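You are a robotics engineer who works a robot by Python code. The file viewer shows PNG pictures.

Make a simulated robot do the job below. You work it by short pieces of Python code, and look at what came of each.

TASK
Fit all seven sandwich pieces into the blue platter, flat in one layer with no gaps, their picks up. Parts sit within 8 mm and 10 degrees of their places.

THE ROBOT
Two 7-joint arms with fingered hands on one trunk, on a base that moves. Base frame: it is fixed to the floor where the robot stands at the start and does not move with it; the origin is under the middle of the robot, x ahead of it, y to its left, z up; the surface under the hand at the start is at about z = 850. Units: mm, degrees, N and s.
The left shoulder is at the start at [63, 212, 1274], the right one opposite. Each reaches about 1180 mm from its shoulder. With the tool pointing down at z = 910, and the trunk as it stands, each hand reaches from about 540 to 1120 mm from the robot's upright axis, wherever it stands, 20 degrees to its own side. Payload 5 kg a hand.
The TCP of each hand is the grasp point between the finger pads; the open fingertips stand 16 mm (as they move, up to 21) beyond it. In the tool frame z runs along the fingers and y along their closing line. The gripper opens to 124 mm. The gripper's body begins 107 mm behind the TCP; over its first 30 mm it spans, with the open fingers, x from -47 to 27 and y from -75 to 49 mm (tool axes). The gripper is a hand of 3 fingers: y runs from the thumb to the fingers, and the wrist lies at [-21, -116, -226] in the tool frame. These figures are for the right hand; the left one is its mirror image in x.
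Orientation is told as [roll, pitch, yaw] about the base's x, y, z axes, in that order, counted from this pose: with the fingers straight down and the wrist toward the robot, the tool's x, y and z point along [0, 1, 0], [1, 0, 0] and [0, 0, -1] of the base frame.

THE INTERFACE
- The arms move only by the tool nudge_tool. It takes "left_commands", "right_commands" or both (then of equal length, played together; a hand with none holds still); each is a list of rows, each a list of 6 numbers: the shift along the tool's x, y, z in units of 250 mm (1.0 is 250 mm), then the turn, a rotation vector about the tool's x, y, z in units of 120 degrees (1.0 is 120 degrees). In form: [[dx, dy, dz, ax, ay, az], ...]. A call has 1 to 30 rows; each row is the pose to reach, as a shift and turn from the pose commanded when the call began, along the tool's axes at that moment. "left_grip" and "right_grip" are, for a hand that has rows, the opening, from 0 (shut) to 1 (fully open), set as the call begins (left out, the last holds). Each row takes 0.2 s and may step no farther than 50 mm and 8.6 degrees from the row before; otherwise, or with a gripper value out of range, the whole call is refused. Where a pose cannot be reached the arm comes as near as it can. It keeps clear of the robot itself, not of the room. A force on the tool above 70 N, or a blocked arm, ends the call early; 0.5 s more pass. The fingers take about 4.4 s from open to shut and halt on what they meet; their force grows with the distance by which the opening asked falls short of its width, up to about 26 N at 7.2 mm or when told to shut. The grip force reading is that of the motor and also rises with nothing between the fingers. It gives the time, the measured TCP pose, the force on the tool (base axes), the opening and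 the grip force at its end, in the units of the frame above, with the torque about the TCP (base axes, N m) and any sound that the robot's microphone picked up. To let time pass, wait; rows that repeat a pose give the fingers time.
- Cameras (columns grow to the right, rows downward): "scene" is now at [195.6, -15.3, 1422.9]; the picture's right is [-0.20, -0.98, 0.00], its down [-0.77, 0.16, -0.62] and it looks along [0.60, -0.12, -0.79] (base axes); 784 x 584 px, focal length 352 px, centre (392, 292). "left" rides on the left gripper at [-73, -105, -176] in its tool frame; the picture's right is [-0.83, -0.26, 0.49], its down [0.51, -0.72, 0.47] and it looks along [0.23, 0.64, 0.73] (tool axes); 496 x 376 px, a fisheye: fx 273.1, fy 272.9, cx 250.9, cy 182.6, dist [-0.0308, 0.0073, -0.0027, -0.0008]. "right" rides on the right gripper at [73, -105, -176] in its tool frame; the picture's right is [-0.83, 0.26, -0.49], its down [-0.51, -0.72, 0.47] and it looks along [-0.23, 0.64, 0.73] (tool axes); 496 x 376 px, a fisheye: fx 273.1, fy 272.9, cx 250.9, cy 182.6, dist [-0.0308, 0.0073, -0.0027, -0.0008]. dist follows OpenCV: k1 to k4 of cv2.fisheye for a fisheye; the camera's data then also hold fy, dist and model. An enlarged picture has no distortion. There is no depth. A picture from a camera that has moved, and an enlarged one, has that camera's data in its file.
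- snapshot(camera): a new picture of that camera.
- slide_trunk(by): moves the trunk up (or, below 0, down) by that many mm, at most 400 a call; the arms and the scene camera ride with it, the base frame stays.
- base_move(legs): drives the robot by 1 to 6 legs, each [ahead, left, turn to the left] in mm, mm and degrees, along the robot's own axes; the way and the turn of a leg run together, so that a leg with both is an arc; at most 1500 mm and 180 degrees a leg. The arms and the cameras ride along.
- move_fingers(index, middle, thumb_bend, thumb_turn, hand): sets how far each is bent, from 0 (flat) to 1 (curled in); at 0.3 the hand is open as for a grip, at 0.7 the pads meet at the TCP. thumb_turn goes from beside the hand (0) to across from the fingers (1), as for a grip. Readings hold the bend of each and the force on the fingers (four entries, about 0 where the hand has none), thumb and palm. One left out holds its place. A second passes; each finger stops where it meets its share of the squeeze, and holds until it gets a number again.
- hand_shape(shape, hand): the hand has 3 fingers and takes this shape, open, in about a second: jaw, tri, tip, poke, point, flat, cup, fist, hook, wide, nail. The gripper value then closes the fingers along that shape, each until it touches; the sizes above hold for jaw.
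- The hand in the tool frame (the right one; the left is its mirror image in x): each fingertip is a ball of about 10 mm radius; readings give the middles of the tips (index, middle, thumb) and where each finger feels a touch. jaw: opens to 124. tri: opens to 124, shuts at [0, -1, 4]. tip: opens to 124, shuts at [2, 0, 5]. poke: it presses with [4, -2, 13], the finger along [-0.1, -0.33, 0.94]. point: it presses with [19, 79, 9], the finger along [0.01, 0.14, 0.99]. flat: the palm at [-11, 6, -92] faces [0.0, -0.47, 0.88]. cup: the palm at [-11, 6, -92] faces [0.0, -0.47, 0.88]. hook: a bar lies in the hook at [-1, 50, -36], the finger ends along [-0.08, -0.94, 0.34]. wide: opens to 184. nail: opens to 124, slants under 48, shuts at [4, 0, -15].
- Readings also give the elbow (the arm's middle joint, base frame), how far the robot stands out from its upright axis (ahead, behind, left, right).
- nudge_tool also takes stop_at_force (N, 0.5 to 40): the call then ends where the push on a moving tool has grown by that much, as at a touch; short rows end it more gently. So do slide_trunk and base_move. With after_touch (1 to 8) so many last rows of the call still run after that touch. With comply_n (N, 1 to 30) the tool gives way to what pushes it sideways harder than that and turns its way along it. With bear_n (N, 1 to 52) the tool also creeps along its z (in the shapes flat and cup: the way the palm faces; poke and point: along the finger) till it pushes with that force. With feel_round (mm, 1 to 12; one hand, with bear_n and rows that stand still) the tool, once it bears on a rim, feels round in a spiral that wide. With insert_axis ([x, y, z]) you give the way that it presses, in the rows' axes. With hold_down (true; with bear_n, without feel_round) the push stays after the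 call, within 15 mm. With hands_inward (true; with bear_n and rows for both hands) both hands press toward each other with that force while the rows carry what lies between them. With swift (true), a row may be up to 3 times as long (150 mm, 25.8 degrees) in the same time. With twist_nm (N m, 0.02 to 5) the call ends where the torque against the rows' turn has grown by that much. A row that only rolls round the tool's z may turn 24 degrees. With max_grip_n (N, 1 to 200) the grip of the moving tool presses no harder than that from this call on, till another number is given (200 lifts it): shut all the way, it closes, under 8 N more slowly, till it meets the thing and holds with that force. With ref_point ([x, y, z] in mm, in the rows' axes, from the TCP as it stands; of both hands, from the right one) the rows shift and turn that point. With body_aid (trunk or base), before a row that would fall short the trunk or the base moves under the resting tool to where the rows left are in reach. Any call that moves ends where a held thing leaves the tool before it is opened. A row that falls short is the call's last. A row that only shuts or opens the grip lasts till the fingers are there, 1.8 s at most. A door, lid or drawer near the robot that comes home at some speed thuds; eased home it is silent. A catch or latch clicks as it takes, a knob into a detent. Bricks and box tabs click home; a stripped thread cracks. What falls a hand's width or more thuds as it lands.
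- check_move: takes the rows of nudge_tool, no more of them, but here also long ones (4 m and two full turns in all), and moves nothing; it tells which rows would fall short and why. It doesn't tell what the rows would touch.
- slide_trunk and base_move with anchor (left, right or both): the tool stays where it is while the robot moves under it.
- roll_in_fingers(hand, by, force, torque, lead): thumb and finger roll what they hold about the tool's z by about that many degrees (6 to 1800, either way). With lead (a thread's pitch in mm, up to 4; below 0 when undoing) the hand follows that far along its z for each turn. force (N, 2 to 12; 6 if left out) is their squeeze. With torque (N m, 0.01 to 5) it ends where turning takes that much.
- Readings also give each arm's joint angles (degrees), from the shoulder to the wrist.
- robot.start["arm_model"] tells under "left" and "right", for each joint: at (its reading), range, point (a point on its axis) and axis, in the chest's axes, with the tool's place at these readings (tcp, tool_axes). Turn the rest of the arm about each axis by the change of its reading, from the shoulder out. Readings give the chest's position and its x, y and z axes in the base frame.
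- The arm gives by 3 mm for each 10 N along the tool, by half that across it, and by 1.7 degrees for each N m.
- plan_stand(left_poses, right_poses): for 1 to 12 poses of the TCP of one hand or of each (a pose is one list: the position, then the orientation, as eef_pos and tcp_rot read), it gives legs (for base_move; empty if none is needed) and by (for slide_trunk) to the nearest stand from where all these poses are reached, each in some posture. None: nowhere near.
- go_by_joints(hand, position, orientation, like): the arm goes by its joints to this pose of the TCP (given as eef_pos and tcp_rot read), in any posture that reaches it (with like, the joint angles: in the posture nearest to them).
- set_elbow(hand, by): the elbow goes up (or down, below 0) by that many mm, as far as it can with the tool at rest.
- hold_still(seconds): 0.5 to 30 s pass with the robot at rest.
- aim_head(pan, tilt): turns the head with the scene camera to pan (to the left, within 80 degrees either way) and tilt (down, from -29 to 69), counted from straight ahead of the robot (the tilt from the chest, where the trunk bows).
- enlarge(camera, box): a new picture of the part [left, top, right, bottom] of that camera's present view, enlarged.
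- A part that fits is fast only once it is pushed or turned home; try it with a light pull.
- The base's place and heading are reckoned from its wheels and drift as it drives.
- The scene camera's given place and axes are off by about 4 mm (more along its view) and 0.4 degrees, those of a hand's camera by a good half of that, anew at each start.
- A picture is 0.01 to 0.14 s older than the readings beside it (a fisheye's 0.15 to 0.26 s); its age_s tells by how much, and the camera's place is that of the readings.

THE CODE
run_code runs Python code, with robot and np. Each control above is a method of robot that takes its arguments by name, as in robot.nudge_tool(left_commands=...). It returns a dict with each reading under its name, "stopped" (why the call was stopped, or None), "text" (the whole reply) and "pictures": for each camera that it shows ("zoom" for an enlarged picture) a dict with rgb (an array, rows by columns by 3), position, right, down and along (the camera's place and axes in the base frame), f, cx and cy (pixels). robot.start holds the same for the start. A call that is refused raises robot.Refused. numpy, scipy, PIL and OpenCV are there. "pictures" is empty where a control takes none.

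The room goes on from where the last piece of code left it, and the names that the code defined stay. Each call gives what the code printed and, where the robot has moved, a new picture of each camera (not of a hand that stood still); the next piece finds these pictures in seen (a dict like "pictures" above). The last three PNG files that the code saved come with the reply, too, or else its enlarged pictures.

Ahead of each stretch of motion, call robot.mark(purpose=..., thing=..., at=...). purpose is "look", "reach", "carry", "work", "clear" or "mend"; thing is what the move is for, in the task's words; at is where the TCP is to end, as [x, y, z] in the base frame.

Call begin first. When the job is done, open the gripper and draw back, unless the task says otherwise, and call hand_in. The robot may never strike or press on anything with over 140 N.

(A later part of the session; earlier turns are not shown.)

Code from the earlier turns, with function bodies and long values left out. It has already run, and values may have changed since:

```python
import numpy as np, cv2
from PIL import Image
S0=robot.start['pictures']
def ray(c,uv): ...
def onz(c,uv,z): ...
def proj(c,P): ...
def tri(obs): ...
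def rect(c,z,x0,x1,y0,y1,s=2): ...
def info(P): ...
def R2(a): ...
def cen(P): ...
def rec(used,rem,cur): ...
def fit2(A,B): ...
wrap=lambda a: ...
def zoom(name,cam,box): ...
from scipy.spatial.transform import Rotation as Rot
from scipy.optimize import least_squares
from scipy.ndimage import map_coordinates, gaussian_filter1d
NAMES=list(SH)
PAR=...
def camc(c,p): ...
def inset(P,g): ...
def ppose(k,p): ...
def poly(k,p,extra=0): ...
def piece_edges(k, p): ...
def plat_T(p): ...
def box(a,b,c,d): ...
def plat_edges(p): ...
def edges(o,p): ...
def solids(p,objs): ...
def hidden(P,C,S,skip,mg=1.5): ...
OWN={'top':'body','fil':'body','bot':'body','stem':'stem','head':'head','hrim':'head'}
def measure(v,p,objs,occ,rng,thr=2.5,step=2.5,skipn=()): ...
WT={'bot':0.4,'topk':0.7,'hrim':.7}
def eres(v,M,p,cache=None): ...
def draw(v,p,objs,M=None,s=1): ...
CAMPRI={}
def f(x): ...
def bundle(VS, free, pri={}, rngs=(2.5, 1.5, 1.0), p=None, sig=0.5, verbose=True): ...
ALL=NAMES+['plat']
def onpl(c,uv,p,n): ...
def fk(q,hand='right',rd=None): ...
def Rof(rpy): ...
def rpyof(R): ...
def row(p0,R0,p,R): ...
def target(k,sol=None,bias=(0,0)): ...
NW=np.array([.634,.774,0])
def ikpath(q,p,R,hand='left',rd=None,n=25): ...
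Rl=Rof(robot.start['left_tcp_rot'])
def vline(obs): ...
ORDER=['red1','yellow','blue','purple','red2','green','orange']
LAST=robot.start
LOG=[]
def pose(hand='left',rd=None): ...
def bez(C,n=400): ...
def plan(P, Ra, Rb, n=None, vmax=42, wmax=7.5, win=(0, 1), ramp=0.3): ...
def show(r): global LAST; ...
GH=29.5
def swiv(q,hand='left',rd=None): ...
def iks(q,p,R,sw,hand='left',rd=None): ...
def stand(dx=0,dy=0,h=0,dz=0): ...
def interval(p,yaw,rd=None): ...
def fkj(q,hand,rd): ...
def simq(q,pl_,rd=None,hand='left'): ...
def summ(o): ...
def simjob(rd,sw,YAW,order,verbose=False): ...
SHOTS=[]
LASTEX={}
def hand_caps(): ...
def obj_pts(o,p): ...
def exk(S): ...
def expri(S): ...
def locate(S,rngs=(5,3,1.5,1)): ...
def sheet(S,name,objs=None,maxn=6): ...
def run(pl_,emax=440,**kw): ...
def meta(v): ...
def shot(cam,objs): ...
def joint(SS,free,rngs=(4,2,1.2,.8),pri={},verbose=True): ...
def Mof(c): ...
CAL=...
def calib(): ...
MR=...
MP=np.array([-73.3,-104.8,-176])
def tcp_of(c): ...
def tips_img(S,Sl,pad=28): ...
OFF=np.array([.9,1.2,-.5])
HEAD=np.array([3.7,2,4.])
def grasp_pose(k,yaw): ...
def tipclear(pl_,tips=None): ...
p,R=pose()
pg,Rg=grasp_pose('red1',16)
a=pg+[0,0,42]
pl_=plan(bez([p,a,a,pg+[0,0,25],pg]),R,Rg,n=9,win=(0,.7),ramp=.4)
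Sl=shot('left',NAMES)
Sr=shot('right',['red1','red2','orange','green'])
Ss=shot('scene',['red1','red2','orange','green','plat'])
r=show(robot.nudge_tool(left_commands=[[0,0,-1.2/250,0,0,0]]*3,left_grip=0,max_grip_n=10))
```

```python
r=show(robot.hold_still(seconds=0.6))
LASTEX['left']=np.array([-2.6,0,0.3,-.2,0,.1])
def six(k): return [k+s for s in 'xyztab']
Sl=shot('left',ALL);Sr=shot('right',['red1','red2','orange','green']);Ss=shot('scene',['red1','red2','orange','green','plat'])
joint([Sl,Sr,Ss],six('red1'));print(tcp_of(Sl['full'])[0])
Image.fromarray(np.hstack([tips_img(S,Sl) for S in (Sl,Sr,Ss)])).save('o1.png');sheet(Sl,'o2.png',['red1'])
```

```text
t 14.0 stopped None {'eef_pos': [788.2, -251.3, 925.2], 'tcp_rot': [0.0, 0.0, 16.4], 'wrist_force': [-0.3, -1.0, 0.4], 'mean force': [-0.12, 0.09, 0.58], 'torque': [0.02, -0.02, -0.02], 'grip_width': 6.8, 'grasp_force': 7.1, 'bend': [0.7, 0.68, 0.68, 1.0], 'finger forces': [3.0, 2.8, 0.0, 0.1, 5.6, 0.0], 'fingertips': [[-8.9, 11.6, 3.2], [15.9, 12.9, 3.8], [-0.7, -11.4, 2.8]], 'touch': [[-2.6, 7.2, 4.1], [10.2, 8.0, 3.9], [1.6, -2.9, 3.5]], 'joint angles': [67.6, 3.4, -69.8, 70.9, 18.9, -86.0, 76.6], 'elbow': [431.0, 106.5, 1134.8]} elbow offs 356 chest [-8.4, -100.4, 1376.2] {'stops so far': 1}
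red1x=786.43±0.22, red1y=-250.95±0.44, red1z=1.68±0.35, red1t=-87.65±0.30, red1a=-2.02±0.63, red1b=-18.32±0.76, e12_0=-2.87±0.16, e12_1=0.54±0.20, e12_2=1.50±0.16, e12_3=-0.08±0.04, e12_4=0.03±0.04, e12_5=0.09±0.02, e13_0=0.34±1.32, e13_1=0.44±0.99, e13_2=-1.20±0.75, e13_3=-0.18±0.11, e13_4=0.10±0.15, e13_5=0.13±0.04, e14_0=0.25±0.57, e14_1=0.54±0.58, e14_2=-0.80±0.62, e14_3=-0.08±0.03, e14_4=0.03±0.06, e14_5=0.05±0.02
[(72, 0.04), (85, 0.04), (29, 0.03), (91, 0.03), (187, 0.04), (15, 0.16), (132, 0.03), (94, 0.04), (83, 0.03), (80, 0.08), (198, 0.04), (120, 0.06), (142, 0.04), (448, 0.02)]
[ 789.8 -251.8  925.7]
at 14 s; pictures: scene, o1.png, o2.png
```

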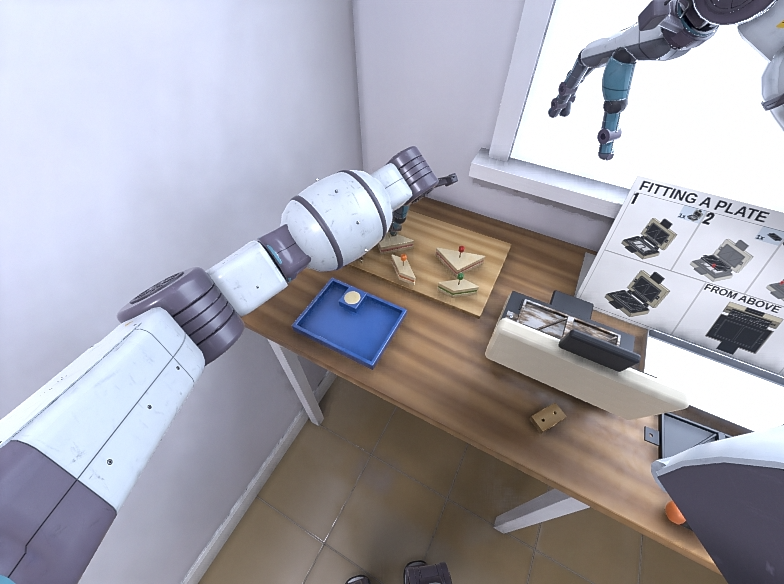

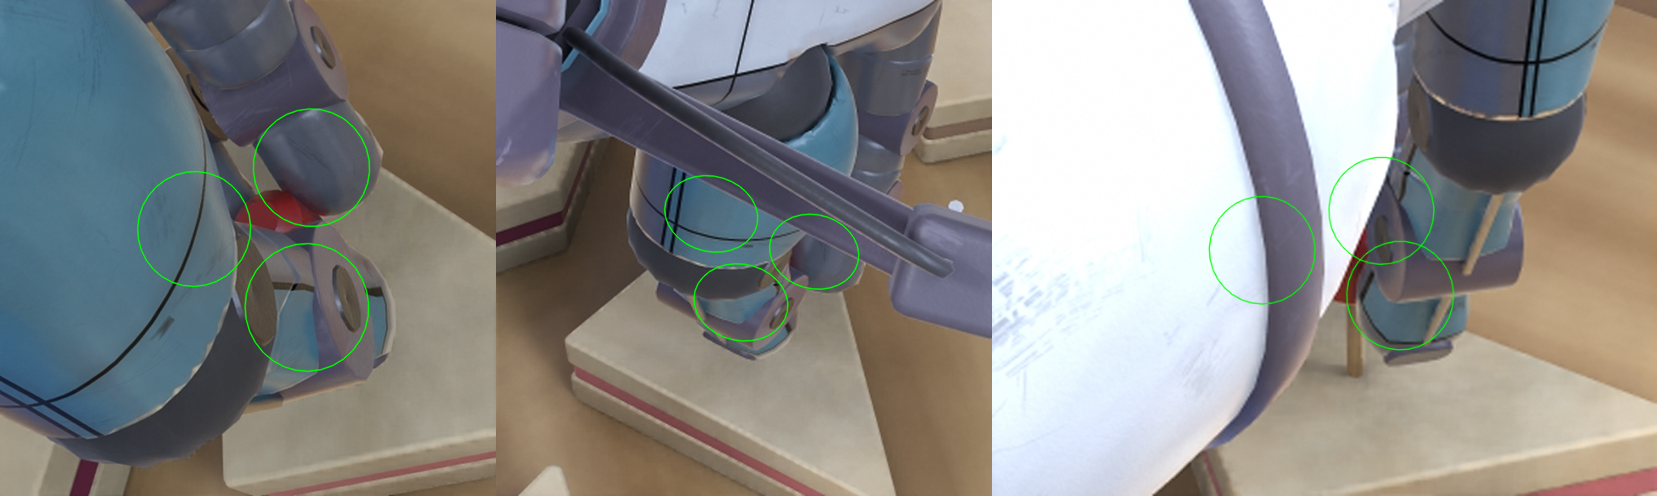

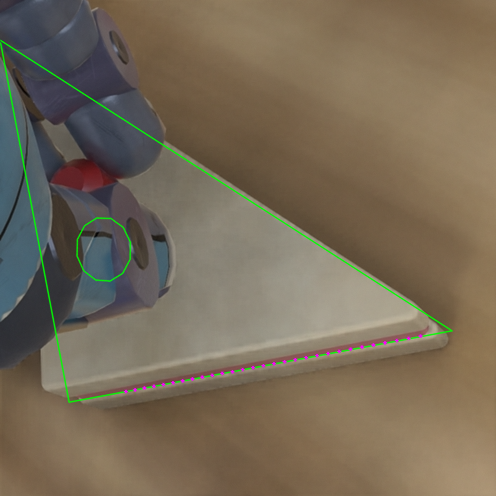

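```python
FILD={'red1':(-.2,1,0),'red2':(-.2,1,0),'orange':(-.2,.9,.4),'green':(-.3,-.9,.3),'purple':(-.7,.6,-.3),'yellow':(0,0,1),'blue':(-.8,.6,0)}
MASKC=np.float32([(195,103),(207,123),(238,148),(252,178),(263,194),(270,215),(267,232),(275,248),(275,267),(263,277),(241,287),(225,291),(200,284),(145,243),(112,297),(66,322),(32,376),(-99,476),(-99,165),(60,142),(160,101)])
MASKO=np.float32([(195,103),(207,121),(240,143),(256,174),(264,194),(270,215),(267,232),(279,254),(279,277),(263,292),(241,297),(225,300),(200,293),(145,246),(112,297),(66,322),(32,376),(-99,476),(-99,165),(60,142),(160,101)])
def measure(v,p,objs,occ,rng,thr=2.0,step=2.5,skipn=()):
    c=camc(v,p);C=c['position']
    if 'lab' not in v: v['lab']=cv2.GaussianBlur(cv2.cvtColor(np.ascontiguousarray(v['rgb']).astype(np.uint8),cv2.COLOR_RGB2LAB).astype(np.float32),(0,0),0.7)*np.float32([1,2,2])
    if 'mask' not in v: v['mask']=MASKC if LAST['left_grip_width']<14 else MASKO
    H,W=v['lab'].shape[:2];S=solids(p,occ);out=[]
    if v['cam']=='left': cf=dict(c,**{k:S0['left'][k] for k in('f','fy','cx','cy','dist','model')})
    for o in objs:
        for id_,(A,B,r,N) in edges(o,p).items():
            nm=id_[1]
            m=(A+B)/2;L=np.linalg.norm(B-A);e=(B-A)/L;w=np.cross(e,m-C);w/=np.linalg.norm(w);vd=(C-m)/np.linalg.norm(C-m)
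            if (m-C)@c['along']<20: continue
            f=N@vd
            if nm.startswith('top') and f>-0.02: continue
            if nm=='fil' and f<0.27: continue
            if nm in('bot','hrim') and f<0.05: continue
            sg=id_[2] if nm in('stem','head') else np.sign(w@(N+np.array([0,0,0 if nm=='dip' else 1 if nm.startswith('top') else -1])))
            w=w*sg
            ts=np.array([L/2]) if L<3 else (np.arange(1,L-.5,1.5) if nm in('stem','head') else np.arange(4,L-4,step))
            P=A+ts[:,None]*e+w*r;uv=proj(c,P)
            ok=(uv[:,0]>8)&(uv[:,0]<W-8)&(uv[:,1]>8)&(uv[:,1]<H-8)
            if not ok.any(): continue
            skip=(o,OWN[nm]) if o!='plat' else (o,'blk' if nm in('dip','topk') else 'rim')
            ok&=~hidden(P,C,S,skip,mg=min(1.5,rng*.8))
            if v['cam']=='left':
                ok&=np.array([cv2.pointPolygonTest(v['mask'],(float(a),float(b)),True)<-1.5 for a,b in proj(cf,P)])
            else:
              for (a_,b_,r_) in v.get('caps',[]):
                for s_ in np.linspace(0,1,12):
                    q=a_+(b_-a_)*s_-C;d=P-C;dl=np.linalg.norm(d,axis=1);d=d/dl[:,None];al=d@q
                    ok&=~((np.linalg.norm(q-al[:,None]*d,axis=1)<r_*.92)&(al<dl+r_))
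            if not ok.any(): continue
            P=P[ok];uv=uv[ok];te=proj(c,P+e)-uv;te/=np.linalg.norm(te,axis=1)[:,None];nn=np.stack([te[:,1],-te[:,0]],1)
            scl=((proj(c,P+w)-uv)*nn).sum(1);nn*=np.sign(scl)[:,None];sc_=np.abs(scl).mean()
            rr=max(2,(min(rng,1.5) if nm=='stem' else min(rng,max(.7,f*6)) if nm=='bot' and o!='plat' else rng)*sc_);ss=np.arange(-rr-1,rr+1.01,.25)
            G=uv[:,None,None,:]+ss[None,:,None,None]*nn[:,None,None,:]+np.array([-3,-1.5,0,1.5,3])[None,None,:,None]*te[:,None,None,:]-0.5
            I=np.stack([map_coordinates(v['lab'][...,ch],[G[...,1],G[...,0]],order=1,mode='nearest').mean(2) for ch in range(3)],2)
            D=gaussian_filter1d(I,2,axis=1,order=1,mode='nearest')*4;g=np.linalg.norm(D,axis=2)
            if nm=='fil': g=D@np.array(FILD[o])
            elif nm=='top' and o!='plat': g=g*((D[...,0]<0)|(D[...,2]<-abs(D[...,0])))
            elif nm in('top','bot') and o=='plat': g=g*(D[...,2]>0)
            j=g.argmax(1);gm=g.max(1);ok=(j>3)&(j<len(ss)-4)&(gm>thr)
            if not ok.any(): continue
            q=(uv+ss[j][:,None]*nn)[ok];xy=(q-[v['cx'],v['cy']])/v['f']
            out.append((id_,sg,np.c_[xy,np.ones(len(xy))],q))
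    return out
def pri6(k,s=(2,2,2,2,1.5,1.5)): return {n:(PAR[n],x) for n,x in zip(six(k),s)}
PAR.update(red1x=789.8,red1y=-248.6,red1z=0,red1t=-87.5,red1a=0,red1b=0)
joint([Sl,Sr,Ss],six('red1'),(2,1.2,.8),pri6('red1'));sheet(Sl,'o2.png',['red1','orange','blue'])
ND=np.array([.774,-.634,0])
def stand2(dx,dy,h=0):
    Rz=Rot.from_euler('z',h,degrees=True).as_matrix();b=np.r_[LAST['robot x, y, heading'][:2],0]
    return {'chest axes':(Rz@np.array(LAST['chest axes']).T).T,'chest position':Rz@(np.array(LAST['chest position'])-b)+b+[dx,dy,0]}
YAW={'red1':16,'yellow':0,'blue':-5,'red2':-115,'purple':-35,'green':-105,'orange':-20}
for st in [(0,0,0),(-30,-110,0),(-20,-140,0),(-10,-170,0),(10,-200,0)]:
    rd=stand2(*st);print(st,'base d',round(rd['chest position']@ND))
    for k in ORDER:
        tp,tt=target(k);dy=wrap(tt-PAR[k+'t']);s=''
        for nm,p,y in (('pick',[PAR[k+'x'],PAR[k+'y'],927],YAW[k]),('place',[*tp,930],YAW[k]+dy)):
            q=np.array([60,10,-70,90,20,-80,40.]);o=[]
            for sw in (70,90): q=iks(q,np.array(p),Rof([0,0,y]),sw,rd=rd);o.append(round(fk(q,'left',rd)[2][3]@NW))
            s+=f' | {nm} yaw {y:.0f} offs {o} q2 {q[1]:.0f} q4 {q[3]:.0f}'
        print('  ',k,s)
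c=camc(Ss['full'],PAR);print(c['position'],onz(c,(500,527),0),onz(c,(425,562),50),onz(c,(357,576),50))
```

```text
red1x=789.40±0.20, red1y=-248.78±0.16, red1z=0.43±0.34, red1t=-87.56±0.20, red1a=-1.96±0.35, red1b=0.49±0.43, e12_0=-2.95±0.17, e12_1=0.57±0.20, e12_2=1.46±0.16, e12_3=-0.08±0.04, e12_4=0.01±0.04, e12_5=0.09±0.02, e13_0=-1.59±1.08, e13_1=0.53±0.86, e13_2=-1.83±0.68, e13_3=-0.18±0.09, e13_4=-0.11±0.12, e13_5=0.11±0.03, e14_0=0.40±0.55, e14_1=0.61±0.55, e14_2=-0.70±0.60, e14_3=-0.08±0.03, e14_4=0.04±0.05, e14_5=0.04±0.02
[(79, 0.04), (55, 0.07), (62, 0.04), (124, 0.04), (187, 0.04), (97, 0.08), (172, 0.03), (121, 0.06), (93, 0.04), (97, 0.07), (204, 0.03), (124, 0.06), (145, 0.04), (461, 0.02)]
(0, 0, 0) base d 57
   red1  | pick yaw 16 offs [380, 398] q2 6 q4 71 | place yaw -26 offs [509, 555] q2 47 q4 119
   yellow  | pick yaw 0 offs [461, 484] q2 22 q4 73 | place yaw -9 offs [500, 537] q2 37 q4 111
   blue  | pick yaw -5 offs [369, 382] q2 3 q4 46 | place yaw -16 offs [477, 509] q2 27 q4 114
   purple  | pick yaw -35 offs [467, 492] q2 23 q4 79 | place yaw -11 offs [497, 535] q2 36 q4 126
   red2  | pick yaw -115 offs [293, 304] q2 -8 q4 44 | place yaw 6 offs [470, 498] q2 25 q4 120
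   green  | pick yaw -105 offs [379, 397] q2 6 q4 74 | place yaw -8 offs [502, 542] q2 39 q4 121
   orange  | pick yaw -20 offs [435, 459] q2 16 q4 93 | place yaw -21 offs [500, 538] q2 37 q4 118
(-30, -110, 0) base d 104
   red1  | pick yaw 16 offs [332, 354] q2 16 q4 76 | place yaw -26 offs [402, 452] q2 58 q4 116
   yellow  | pick yaw 0 offs [385, 409] q2 29 q4 70 | place yaw -9 offs [409, 452] q2 47 q4 109
   blue  | pick yaw -5 offs [311, 325] q2 11 q4 46 | place yaw -16 offs [401, 442] q2 40 q4 115
   purple  | pick yaw -35 offs [391, 418] q2 31 q4 77 | place yaw -11 offs [401, 452] q2 51 q4 127
   red2  | pick yaw -115 offs [264, 278] q2 3 q4 51 | place yaw 6 offs [398, 440] q2 40 q4 123
   green  | pick yaw -105 offs [332, 355] q2 16 q4 79 | place yaw -8 offs [404, 453] q2 51 q4 120
   orange  | pick yaw -20 offs [375, 405] q2 28 q4 96 | place yaw -21 offs [406, 453] q2 50 q4 118
(-20, -140, 0) base d 130
   red1  | pick yaw 16 offs [332, 357] q2 20 q4 80 | place yaw -26 offs [379, 431] q2 61 q4 117
   yellow  | pick yaw 0 offs [378, 404] q2 32 q4 73 | place yaw -9 offs [392, 437] q2 51 q4 111
   blue  | pick yaw -5 offs [317, 332] q2 15 q4 51 | place yaw -16 offs [387, 431] q2 44 q4 118
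   purple  | pick yaw -35 offs [383, 411] q2 35 q4 80 | place yaw -11 offs [380, 435] q2 55 q4 129
   red2  | pick yaw -115 offs [274, 290] q2 8 q4 58 | place yaw 6 offs [385, 430] q2 44 q4 126
   green  | pick yaw -105 offs [332, 358] q2 20 q4 83 | place yaw -8 offs [384, 436] q2 55 q4 121
   orange  | pick yaw -20 offs [369, 401] q2 31 q4 99 | place yaw -21 offs [387, 437] q2 53 q4 119
(-10, -170, 0) base d 157
   red1  | pick yaw 16 offs [330, 357] q2 24 q4 84 | place yaw -26 offs [354, 408] q2 65 q4 118
   yellow  | pick yaw 0 offs [370, 397] q2 35 q4 76 | place yaw -9 offs [373, 420] q2 55 q4 112
   blue  | pick yaw -5 offs [318, 336] q2 19 q4 56 | place yaw -16 offs [371, 418] q2 49 q4 120
   purple  | pick yaw -35 offs [373, 403] q2 38 q4 82 | place yaw -11 offs [355, 414] q2 60 q4 130
   red2  | pick yaw -115 offs [280, 299] q2 12 q4 63 | place yaw 6 offs [368, 417] q2 48 q4 128
   green  | pick yaw -105 offs [330, 357] q2 24 q4 87 | place yaw -8 offs [361, 416] q2 59 q4 123
   orange  | pick yaw -20 offs [360, 396] q2 35 q4 102 | place yaw -21 offs [365, 418] q2 57 q4 121
(10, -200, 0) base d 192
   red1  | pick yaw 16 offs [334, 363] q2 28 q4 89 | place yaw -26 offs [330, 386] q2 69 q4 120
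   yellow  | pick yaw 0 offs [367, 397] q2 40 q4 80 | place yaw -9 offs [356, 407] q2 59 q4 115
   blue  | pick yaw -5 offs [328, 349] q2 24 q4 62 | place yaw -16 offs [358, 409] q2 53 q4 123
   purple  | pick yaw -35 offs [368, 401] q2 42 q4 86 | place yaw -11 offs [330, 395] q2 64 q4 133
   red2  | pick yaw -115 offs [293, 315] q2 17 q4 70 | place yaw 6 offs [353, 408] q2 53 q4 131
   green  | pick yaw -105 offs [334, 364] q2 28 q4 92 | place yaw -8 offs [339, 398] q2 64 q4 125
   orange  | pick yaw -20 offs [357, 395] q2 39 q4 106 | place yaw -21 offs [345, 402] q2 62 q4 123
[ 118.1 -116.6 1532.2] [ 153.2 -532.7    0. ] [ 109.8 -235.4   50. ] [118.8  -7.6  50. ]
at 14 s; pictures: o2.png
```

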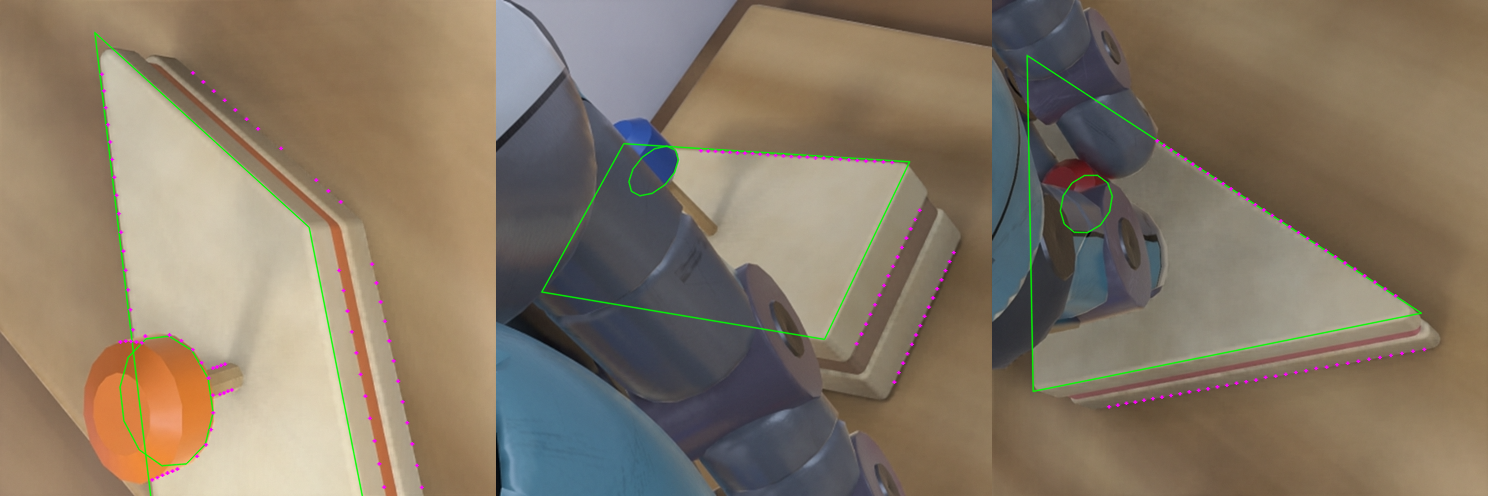

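```python
p,R=pose()
robot.mark(purpose='carry',thing='red triangle sandwich piece',at=[*target('red1')[0],918])
r=run(plan(bez([p,p+[0,0,82]]),R,R,n=6,ramp=.5))
robot.mark(purpose='look',thing='room to the right of the robot',at=LAST['left_eef_pos'])
r=show(robot.aim_head(pan=-70,tilt=45))
```

```text
rows 6 sim q2min 3 q4 71..75 q6min -92 elbow 368 wrist 221 bulge 256 end [ 71.7   3.9 -67.2  75.4  21.9 -92.5  74.8 367.8]
t 15.8 stopped None {'eef_pos': [788.3, -250.5, 1008.3], 'tcp_rot': [0.0, 0.0, 16.4], 'wrist_force': [0.2, -0.1, -0.1], 'torque': [0.0, 0.0, -0.05], 'grip_width': 5.9, 'grasp_force': 7.4, 'bend': [0.7, 0.68, 0.68, 1.0], 'finger forces': [2.6, 2.5, 0.0, 0.0, 4.5, 0.1], 'fingertips': [[-9.4, 10.7, 5.5], [15.9, 12.9, 3.8], [0.2, -11.1, 3.2]], 'touch': [[-2.7, 6.2, 4.2], [10.1, 7.8, 3.9], [2.0, -2.7, 3.0]], 'joint angles': [71.7, 4.0, -67.0, 75.6, 21.8, -92.7, 74.7], 'elbow': [445.7, 111.3, 1165.6]} elbow offs 369 chest [-8.2, -100.3, 1376.1] {"left joints allow a turn about the tool's z of": [140.0, -80.0], 'stops so far': 1}
t 17.4 stopped None {'eef_pos': [788.1, -250.7, 1008.3], 'tcp_rot': [0.0, 0.0, 16.4], 'wrist_force': [0.3, 0.1, -0.8], 'torque': [0.04, -0.02, -0.06], 'grip_width': 5.9, 'grasp_force': 6.9, 'bend': [0.7, 0.68, 0.68, 1.0], 'finger forces': [2.6, 2.6, 0.0, 0.0, 4.6, 0.0], 'fingertips': [[-9.4, 10.7, 5.5], [15.9, 12.9, 3.8], [0.2, -11.1, 3.2]], 'touch': [[-1.1, 6.2, 4.5], [10.5, 8.0, 3.6], [1.6, -2.1, 2.8]], 'joint angles': [71.7, 4.0, -67.1, 75.6, 21.8, -92.7, 74.7], 'elbow': [445.9, 111.2, 1166.0]} elbow offs 369 chest [-8.4, -100.3, 1376.2] {'stops so far': 1}
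at 17 s; pictures: scene, left
```

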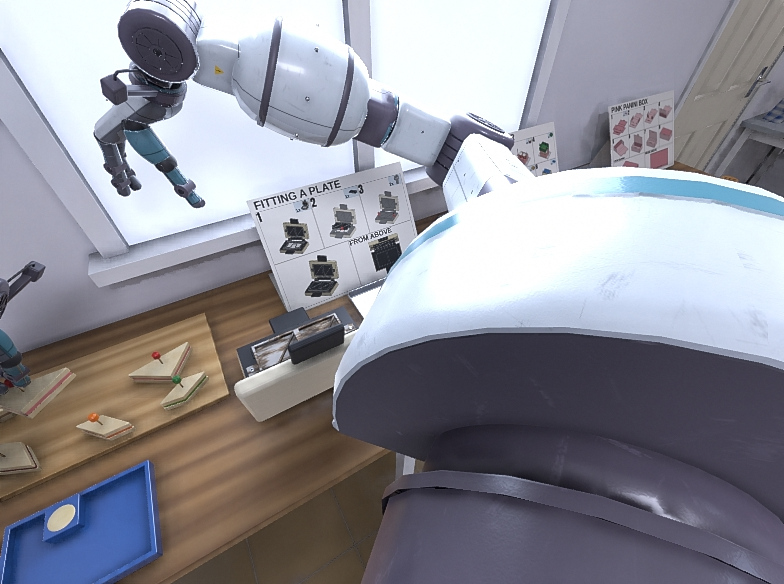

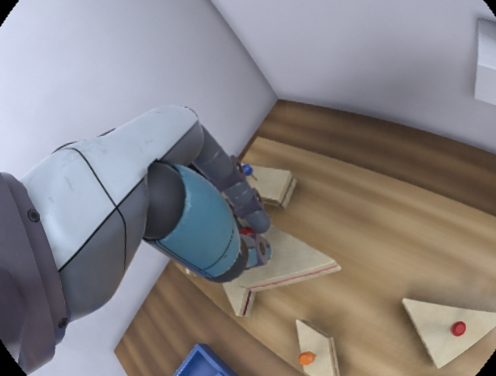

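```python
robot.mark(purpose='carry',thing='red triangle sandwich piece',at=[*target('red1')[0],918])
r=show(robot.base_move(legs=[[-20,-140,0]],anchor='both'));print(r['robot x, y, heading'],r['right_eef_pos'],r['right_elbow'],r['right_joint angles'])
r=show(robot.aim_head(pan=5,tilt=52));print(swiv(r['left_joint angles'],rd=r))
PAR.update(red1z=82.5,red1a=0,red1b=0)
STATIC=[k for k in ALL if k!='red1']
def shots(cams=('left','scene','right'),objs=None):
    return [shot(c,objs or ALL) for c in cams]
def locate(S,rngs=(5,3,1.5,1),skip=()):
    V=[v for v in S['V'] if v[1][0] not in skip]
    bundle(V,exk(S),expri(S),rngs);LASTEX[S['cam']]=np.array([PAR[k] for k in exk(S)])
SS=shots()
for S in SS: locate(S,skip=['red1'])
joint(SS,six('red1'),(3,2,1.2,.8),pri6('red1'))
def sheet2(SS,objs,name):
    ims=[cv2.resize(draw(v[0],PAR,v[1],M),(int(496*v[0]['rgb'].shape[1]/v[0]['rgb'].shape[0]),496)) for S in SS for v,M in zip(S['V'],S['M']) if v[1][0] in objs]
    Image.fromarray(np.hstack(ims)).save(name)
sheet2(SS,['red1'],'o1.png')
```

```text
t 21.1 stopped None {'eef_pos': [789.5, -248.3, 1009.1], 'tcp_rot': [0.0, 0.0, 16.4], 'wrist_force': [0.4, -0.4, 0.4], 'torque': [0.03, -0.03, 0.01], 'grip_width': 3.2, 'grasp_force': 7.0, 'bend': [0.69, 0.68, 0.69, 1.0], 'finger forces': [3.1, 3.4, 0.0, 0.1, 4.6, 0.0], 'fingertips': [[-8.5, 10.4, 5.2], [15.8, 11.8, 4.7], [-0.4, -12.0, 4.0]], 'touch': [[-2.1, 6.5, 4.7], [10.7, 8.5, 5.3], [1.6, -3.4, 4.6]], 'joint angles': [69.9, 17.6, -63.9, 84.0, 25.2, -89.7, 69.7], 'elbow': [406.8, 86.9, 1161.5]} elbow offs 325 chest [-28.0, -237.7, 1375.2] {'stops so far': 1}
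[-18.4, -239.1, -0.1] [623.8, -543.4, 1241.3] [234.5, -843.0, 1249.1] [66.0, 57.8, -36.2, 117.7, -121.2, 92.6, -139.7]
t 22.9 stopped None {'eef_pos': [788.8, -249.6, 1008.7], 'tcp_rot': [0.0, 0.0, 16.4], 'wrist_force': [0.4, -0.6, -0.1], 'torque': [0.02, 0.02, -0.01], 'grip_width': 3.2, 'grasp_force': 7.0, 'bend': [0.69, 0.68, 0.69, 1.0], 'finger forces': [3.2, 3.3, 0.0, 0.0, 4.6, 0.0], 'fingertips': [[-8.5, 10.4, 5.2], [15.8, 11.8, 4.7], [-0.4, -12.0, 4.0]], 'touch': [[-1.6, 6.5, 4.8], [10.3, 7.8, 4.5], [1.6, -3.0, 4.0]], 'joint angles': [69.9, 17.6, -63.9, 84.0, 25.2, -89.7, 69.7], 'elbow': [406.8, 86.9, 1161.5]} elbow offs 325 chest [-27.8, -238.2, 1375.2] {'stops so far': 1}
60.02389905742122
e15_0=-4.47±0.24, e15_1=-0.34±0.31, e15_2=0.18±0.19, e15_3=-0.22±0.05, e15_4=-0.01±0.04, e15_5=0.07±0.01
[(41, 0.04), (61, 0.04), (94, 0.04), (131, 0.05), (223, 0.02)]
e16_0=-1.26±0.25, e16_1=-2.47±0.40, e16_2=-1.02±0.34, e16_3=-0.05±0.02, e16_4=-0.02±0.03, e16_5=0.08±0.02
[(60, 0.06), (144, 0.05), (122, 0.06), (144, 0.04), (65, 0.06), (208, 0.04), (461, 0.01)]
e17_0=-1.18±0.30, e17_1=-1.43±0.37, e17_2=-0.97±0.36, e17_3=-0.11±0.04, e17_4=-0.02±0.03, e17_5=0.22±0.01
[(53, 0.11), (127, 0.07), (121, 0.07), (86, 0.02), (62, 0.05), (171, 0.05), (307, 0.05)]
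red1x=788.54±0.17, red1y=-246.36±0.12, red1z=81.50±0.24, red1t=-84.82±0.16, red1a=1.24±0.26, red1b=0.99±0.35, e15_0=-4.42±0.23, e15_1=-0.16±0.29, e15_2=0.29±0.19, e15_3=-0.26±0.05, e15_4=0.00±0.04, e15_5=0.07±0.01, e16_0=-1.26±0.26, e16_1=-2.50±0.40, e16_2=-1.02±0.35, e16_3=-0.05±0.02, e16_4=-0.02±0.03, e16_5=0.08±0.02, e17_0=-1.21±0.29, e17_1=-1.50±0.35, e17_2=-1.06±0.32, e17_3=-0.11±0.04, e17_4=-0.02±0.03, e17_5=0.23±0.01
[(38, 0.05), (62, 0.03), (95, 0.05), (61, 0.06), (132, 0.05), (223, 0.01), (58, 0.07), (146, 0.04), (122, 0.06), (144, 0.04), (62, 0.06), (129, 0.06), (208, 0.04), (461, 0.04), (52, 0.13), (125, 0.06), (121, 0.06), (86, 0.02), (64, 0.04), (100, 0.04), (172, 0.05), (308, 0.05)]
at 23 s; pictures: scene, o1.png
```

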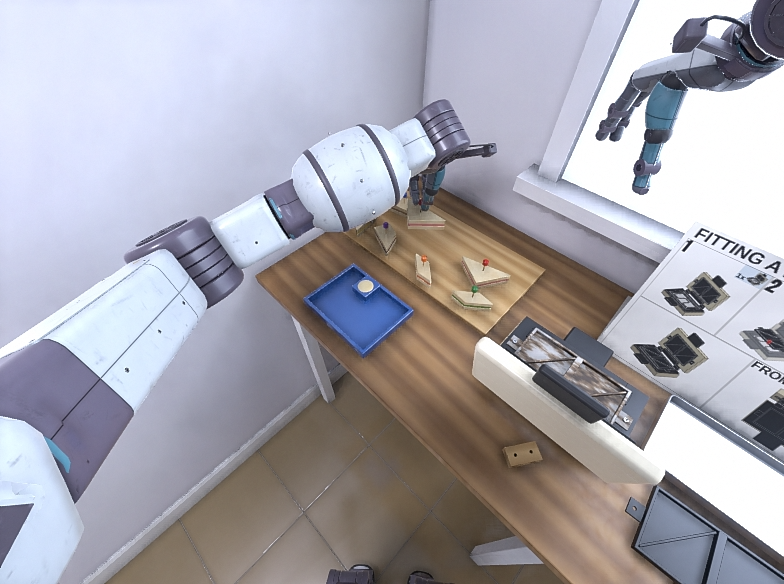

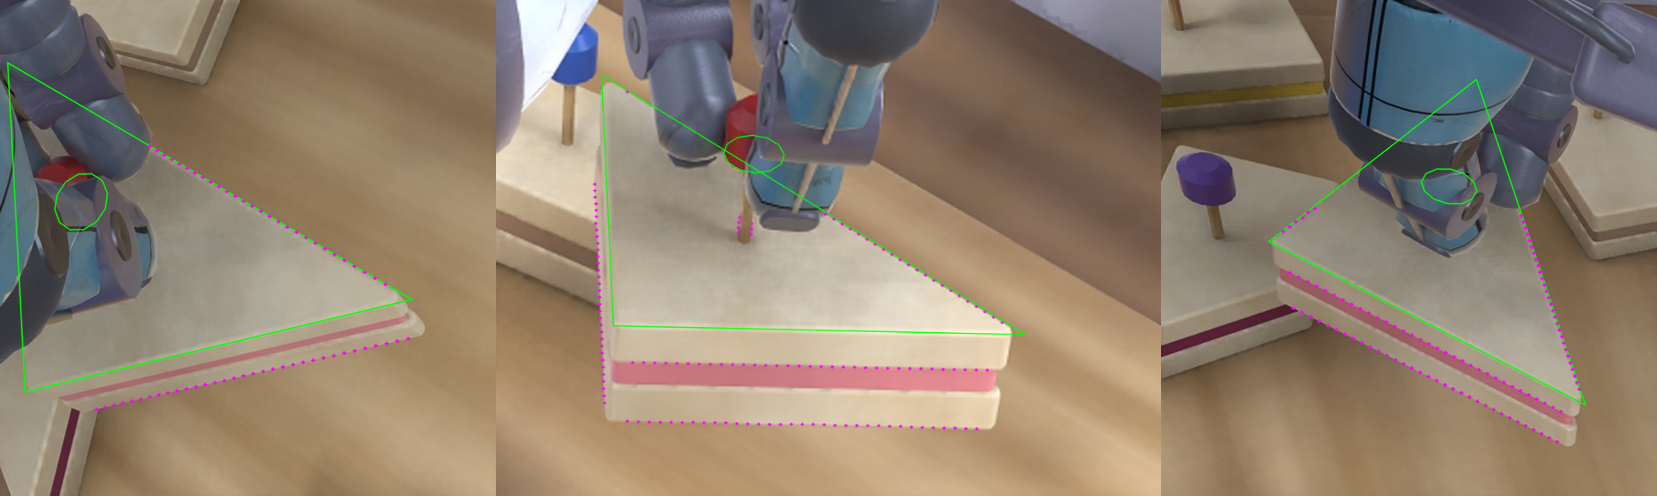

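```python
OFF=np.array([2.2,2.6,-.3]);HEAD=np.array([3.9,2.8,4.]);GH=29.5
BIAS={'red1':(-.6,-.6),'yellow':(-.63,.6),'blue':(.56,.7),'red2':(.7,.2),'purple':(.1,-.7),'green':(-.25,-.2),'orange':(0,-.1)}
def sdist(P,S):
    out={}
    for id_,R,t,Q,z0,z1 in S:
        o=(P-t)@R;E=np.roll(Q,-1,0)-Q;E/=np.linalg.norm(E,axis=1)[:,None];N=np.stack([E[:,1],-E[:,0]],1)
        d=np.maximum((o[:,:2]@N.T-(N*Q).sum(1)).max(1),np.maximum(o[:,2]-z1,z0-o[:,2])).min();out[id_[0]]=min(out.get(id_[0],99),d)
    return out
def carryclear(k,pl_):
    p,R=pose();Rk,t=ppose(k,PAR);Q=poly(k,PAR);B=np.vstack([np.linspace(Q[i-1],Q[i],25)*s for i in range(len(Q)) for s in (1,.6,.25)]);B=np.c_[B,np.full(len(B),-PAR['h'])]@Rk.T+t
    pw=t+Rk@[0,0,GH]-R@HEAD;B=(B-pw)@R;S=solids(PAR,[o for o in ALL if o!=k]);m={};pl_=[(p,R)]+pl_
    for (a,Ra),(b,Rb) in zip(pl_,pl_[1:]):
        for s in (.33,.66,1):
            for o,d in sdist((a+B@Ra.T)*(1-s)+(b+B@Rb.T)*s+pw-p,S).items(): m[o]=min(m.get(o,99),d)
    return {o:round(float(d),1) for o,d in m.items() if d<25}
def tool_for(k,xy,th,zbot):
    p,R=pose();Rk,t=ppose(k,PAR);pw=t+Rk@[0,0,GH]-R@HEAD
    Rd=Rot.from_euler('z',th,degrees=True).as_matrix()@Rk.T
    return p+(np.r_[xy,zbot+PAR['h']]+Rd@(pw-t)-pw),Rd@R
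def setp(k,xy,th,zbot): PAR.update({k+'x':xy[0],k+'y':xy[1],k+'t':th,k+'z':zbot-PAR['zb'],k+'a':0.,k+'b':0.})
def err(k):
    xy,th=target(k,bias=BIAS[k]);d=R2(PAR['pth']).T@(np.array([PAR[k+'x'],PAR[k+'y']])-xy)
    print(f"{k}: off (platter axes) {d[0]:.2f},{d[1]:.2f} turn {wrap(PAR[k+'t']-th):.2f} tilt {PAR[k+'a']:.2f},{PAR[k+'b']:.2f} bottom {PAR['zb']+PAR[k+'z']:.2f}")
def look(k,others=(),rngs=(3,2,1.2,.8),name='o1.png'):
    global SS
    SS=[S for S in shots() if S['V']]
    for S in SS:
        V=[v for v in S['V'] if v[1][0]!=k];bundle(V,exk(S),expri(S),(4,2,1),verbose=False)
    pr=pri6(k);fr=six(k)
    for o in others: pr.update(pri6(o));fr+=[o+s for s in 'xyt']
    joint(SS,fr,rngs,pr,verbose=False)
    for S in SS: print(S['cam'],np.round([PAR[x] for x in exk(S)],2).tolist(),{v[1][0]:(len(e),round(float(np.median(np.abs(e))),2)) for v,M in zip(S['V'],S['M']) for e in [eres(v[0],M,PAR)] if len(e)})
    for o in (k,*others): err(o)
    sheet2(SS,[k],name)
k='red1';xy,th=target(k,bias=BIAS[k]);pt,Rt=tool_for(k,xy,th,879);p,R=pose()
pl_=plan(bez([p,p*.5+pt*.5+[0,0,45],pt+[0,0,60],pt]),R,Rt,win=(0,.9));print(carryclear(k,pl_),rpyof(Rt))
robot.mark(purpose='carry',thing='red triangle sandwich piece',at=(pt-[0,0,22]).tolist())
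r=run(pl_+pl_[-1:]);setp(k,xy,th,879)
if r['stopped'] is None: look(k)
```

```text
{'purple': 15.5, 'orange': 16.0, 'plat': 6.7} [ -1.5  -0.6 -28.1]
rows 12 sim q2min 19 q4 85..118 q6min -89 elbow 415 wrist 338 bulge 359 end [ 53.3  59.6 -62.2 117.5  48.3 -54.3  30.8 409. ]
t 25.6 stopped None {'eef_pos': [579.1, -36.7, 940.3], 'tcp_rot': [-1.3, -0.5, -28.2], 'wrist_force': [-1.2, 0.3, -0.5], 'torque': [0.01, 0.0, 0.02], 'grip_width': 6.7, 'grasp_force': 7.0, 'bend': [0.7, 0.69, 0.68, 1.0], 'finger forces': [3.7, 3.9, 0.0, 0.1, 4.5, 0.0], 'fingertips': [[-7.7, 10.1, 3.9], [15.3, 12.4, 3.7], [0.0, -11.3, 3.4]], 'touch': [[-0.9, 6.0, 3.5], [10.3, 7.8, 4.2], [2.9, -3.5, 2.2]], 'joint angles': [53.1, 59.7, -61.8, 117.3, 48.7, -54.5, 30.1], 'elbow': [191.9, 368.2, 1191.1]} elbow offs 407 chest [-27.6, -238.2, 1375.1] {"left joints allow a turn about the tool's z of": [200.0, -130.0], 'stops so far': 1}
left [0.84, -1.79, 2.44, -0.1, 0.18, 0.12] {'purple': (153, 0.06), 'orange': (154, 0.05), 'green': (154, 0.05), 'blue': (162, 0.06), 'red1': (62, 0.11), 'red2': (190, 0.04), 'plat': (105, 0.04)}
scene [-0.84, -2.93, -1.12, -0.03, -0.0, 0.09] {'yellow': (135, 0.03), 'purple': (146, 0.05), 'orange': (120, 0.07), 'green': (144, 0.04), 'blue': (187, 0.06), 'red1': (90, 0.13), 'red2': (208, 0.04), 'plat': (422, 0.04)}
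right [-0.97, -2.15, -1.14, -0.06, -0.01, 0.22] {'yellow': (153, 0.05), 'purple': (144, 0.08), 'orange': (121, 0.04), 'green': (86, 0.05), 'blue': (184, 0.04), 'red2': (173, 0.04), 'plat': (296, 0.08)}
red1: off (platter axes) -1.10,1.87 turn -1.55 tilt -0.78,0.50 bottom 879.75
at 26 s; pictures: scene, left, o1.png
```

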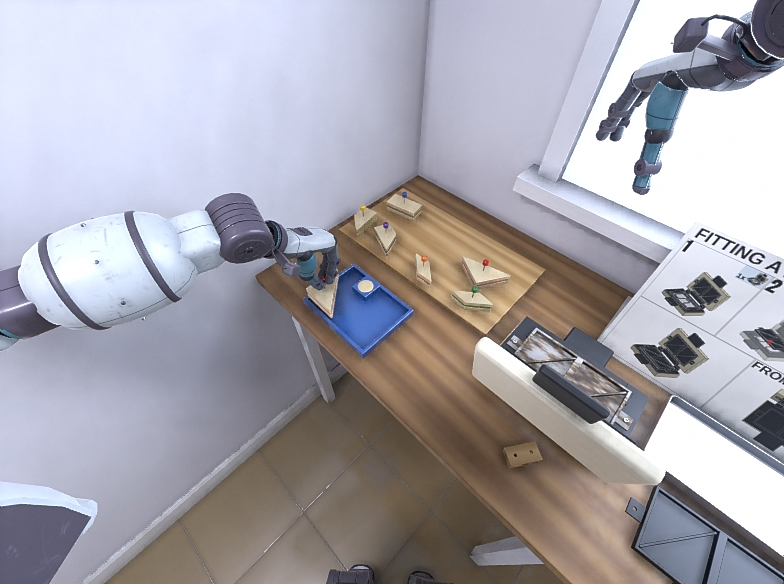

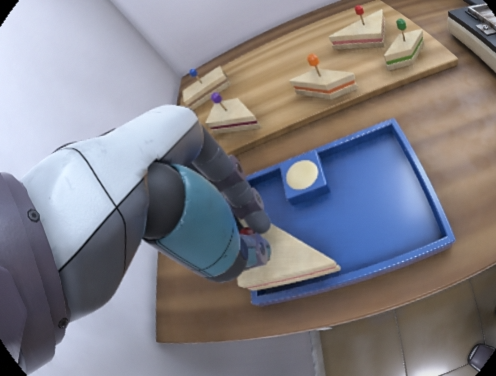

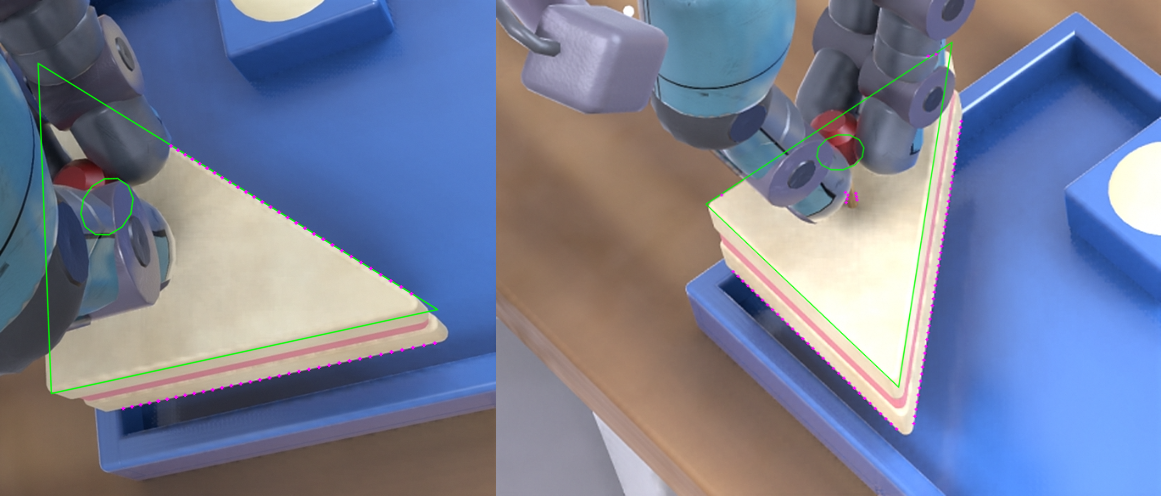

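```python
import inspect
def hand_caps():
    p,R=pose();p=p-OFF;tp=np.array(LAST['left_fingertips']);W=lambda a:p+R@np.array(a,float);C=[]
    for t in tp[:2]:
        k=[t[0],max(t[1]+8,30),-55];C+=[(W(t),W(k),12),(W(k),W([t[0],25,-110]),14)]
    k=[0,min(tp[2][1]-12,-38),-40];C+=[(W(tp[2]),W(k),13),(W(k),W([0,-45,-105]),17),(W([5,-10,-130]),W([21,-116,-226]),32)]
    C+=[(W([21,-116,-226]),np.array(LAST['left_elbow']),55),(W([-73,-105,-176]),W([-73,-112,-184]),14)]
    return C
_measure=measure
def measure(v,p,objs,occ,rng,**kw):
    out=[];c=camc(v,p)
    for id_,sg,xy,q in _measure(v,p,objs,occ,rng,**kw):
        if id_[0]!='plat' and id_[1] in('top','bot'):
            m=proj(c,ppose(id_[0],p)[1])[0];d=m-q;a=q+4*d/np.linalg.norm(d,axis=1)[:,None]
            ok=map_coordinates(v['lab'][...,2],[a[:,1],a[:,0]],order=1,mode='nearest')/2>130.5
            if ok.sum()<2: continue
            xy,q=xy[ok],q[ok]
        out.append((id_,sg,xy,q))
    return out
WT['bot']=0.7
r=show(robot.hold_still(seconds=0.5));LASTEX['left']=np.array([-3,-1,.5,-.2,0,.1]);look('red1')
```

```text
t 26.1 stopped None {'eef_pos': [579.2, -36.8, 940.3], 'tcp_rot': [-1.2, -0.4, -28.2], 'wrist_force': [-0.5, -0.1, 0.1], 'mean force': [0.43, 0.22, -0.94], 'torque': [0.02, -0.02, 0.04], 'grip_width': 6.6, 'grasp_force': 7.5, 'bend': [0.7, 0.69, 0.68, 1.0], 'finger forces': [3.6, 3.9, 0.0, 0.0, 4.5, 0.0], 'fingertips': [[-7.7, 10.1, 3.9], [15.9, 12.1, 4.1], [0.0, -11.3, 3.4]], 'touch': [[-2.3, 5.6, 4.2], [10.1, 7.7, 4.1], [2.7, -4.1, 3.1]], 'joint angles': [53.2, 59.6, -61.8, 117.3, 48.7, -54.5, 30.1], 'elbow': [192.0, 371.5, 1190.0]} elbow offs 409 chest [-27.5, -238.2, 1375.0] {'stops so far': 1}
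left [0.32, -2.09, 1.19, -0.13, 0.22, 0.15] {'purple': (152, 0.07), 'orange': (154, 0.05), 'green': (154, 0.06), 'blue': (162, 0.07), 'red1': (61, 0.01), 'red2': (188, 0.05), 'plat': (103, 0.08)}
scene [-1.25, -2.63, -1.04, -0.04, -0.02, 0.09] {'yellow': (135, 0.04), 'purple': (146, 0.07), 'orange': (121, 0.08), 'green': (144, 0.05), 'blue': (187, 0.08), 'red1': (84, 0.03), 'red2': (208, 0.04), 'plat': (422, 0.01)}
right [-1.16, -1.82, -0.71, -0.08, 0.0, 0.22] {'yellow': (154, 0.04), 'purple': (144, 0.1), 'orange': (121, 0.07), 'green': (86, 0.05), 'blue': (184, 0.07), 'red2': (173, 0.04), 'plat': (297, 0.11)}
red1: off (platter axes) -0.14,1.09 turn -1.63 tilt -1.31,1.92 bottom 880.41
at 26 s; pictures: scene, o1.png
```

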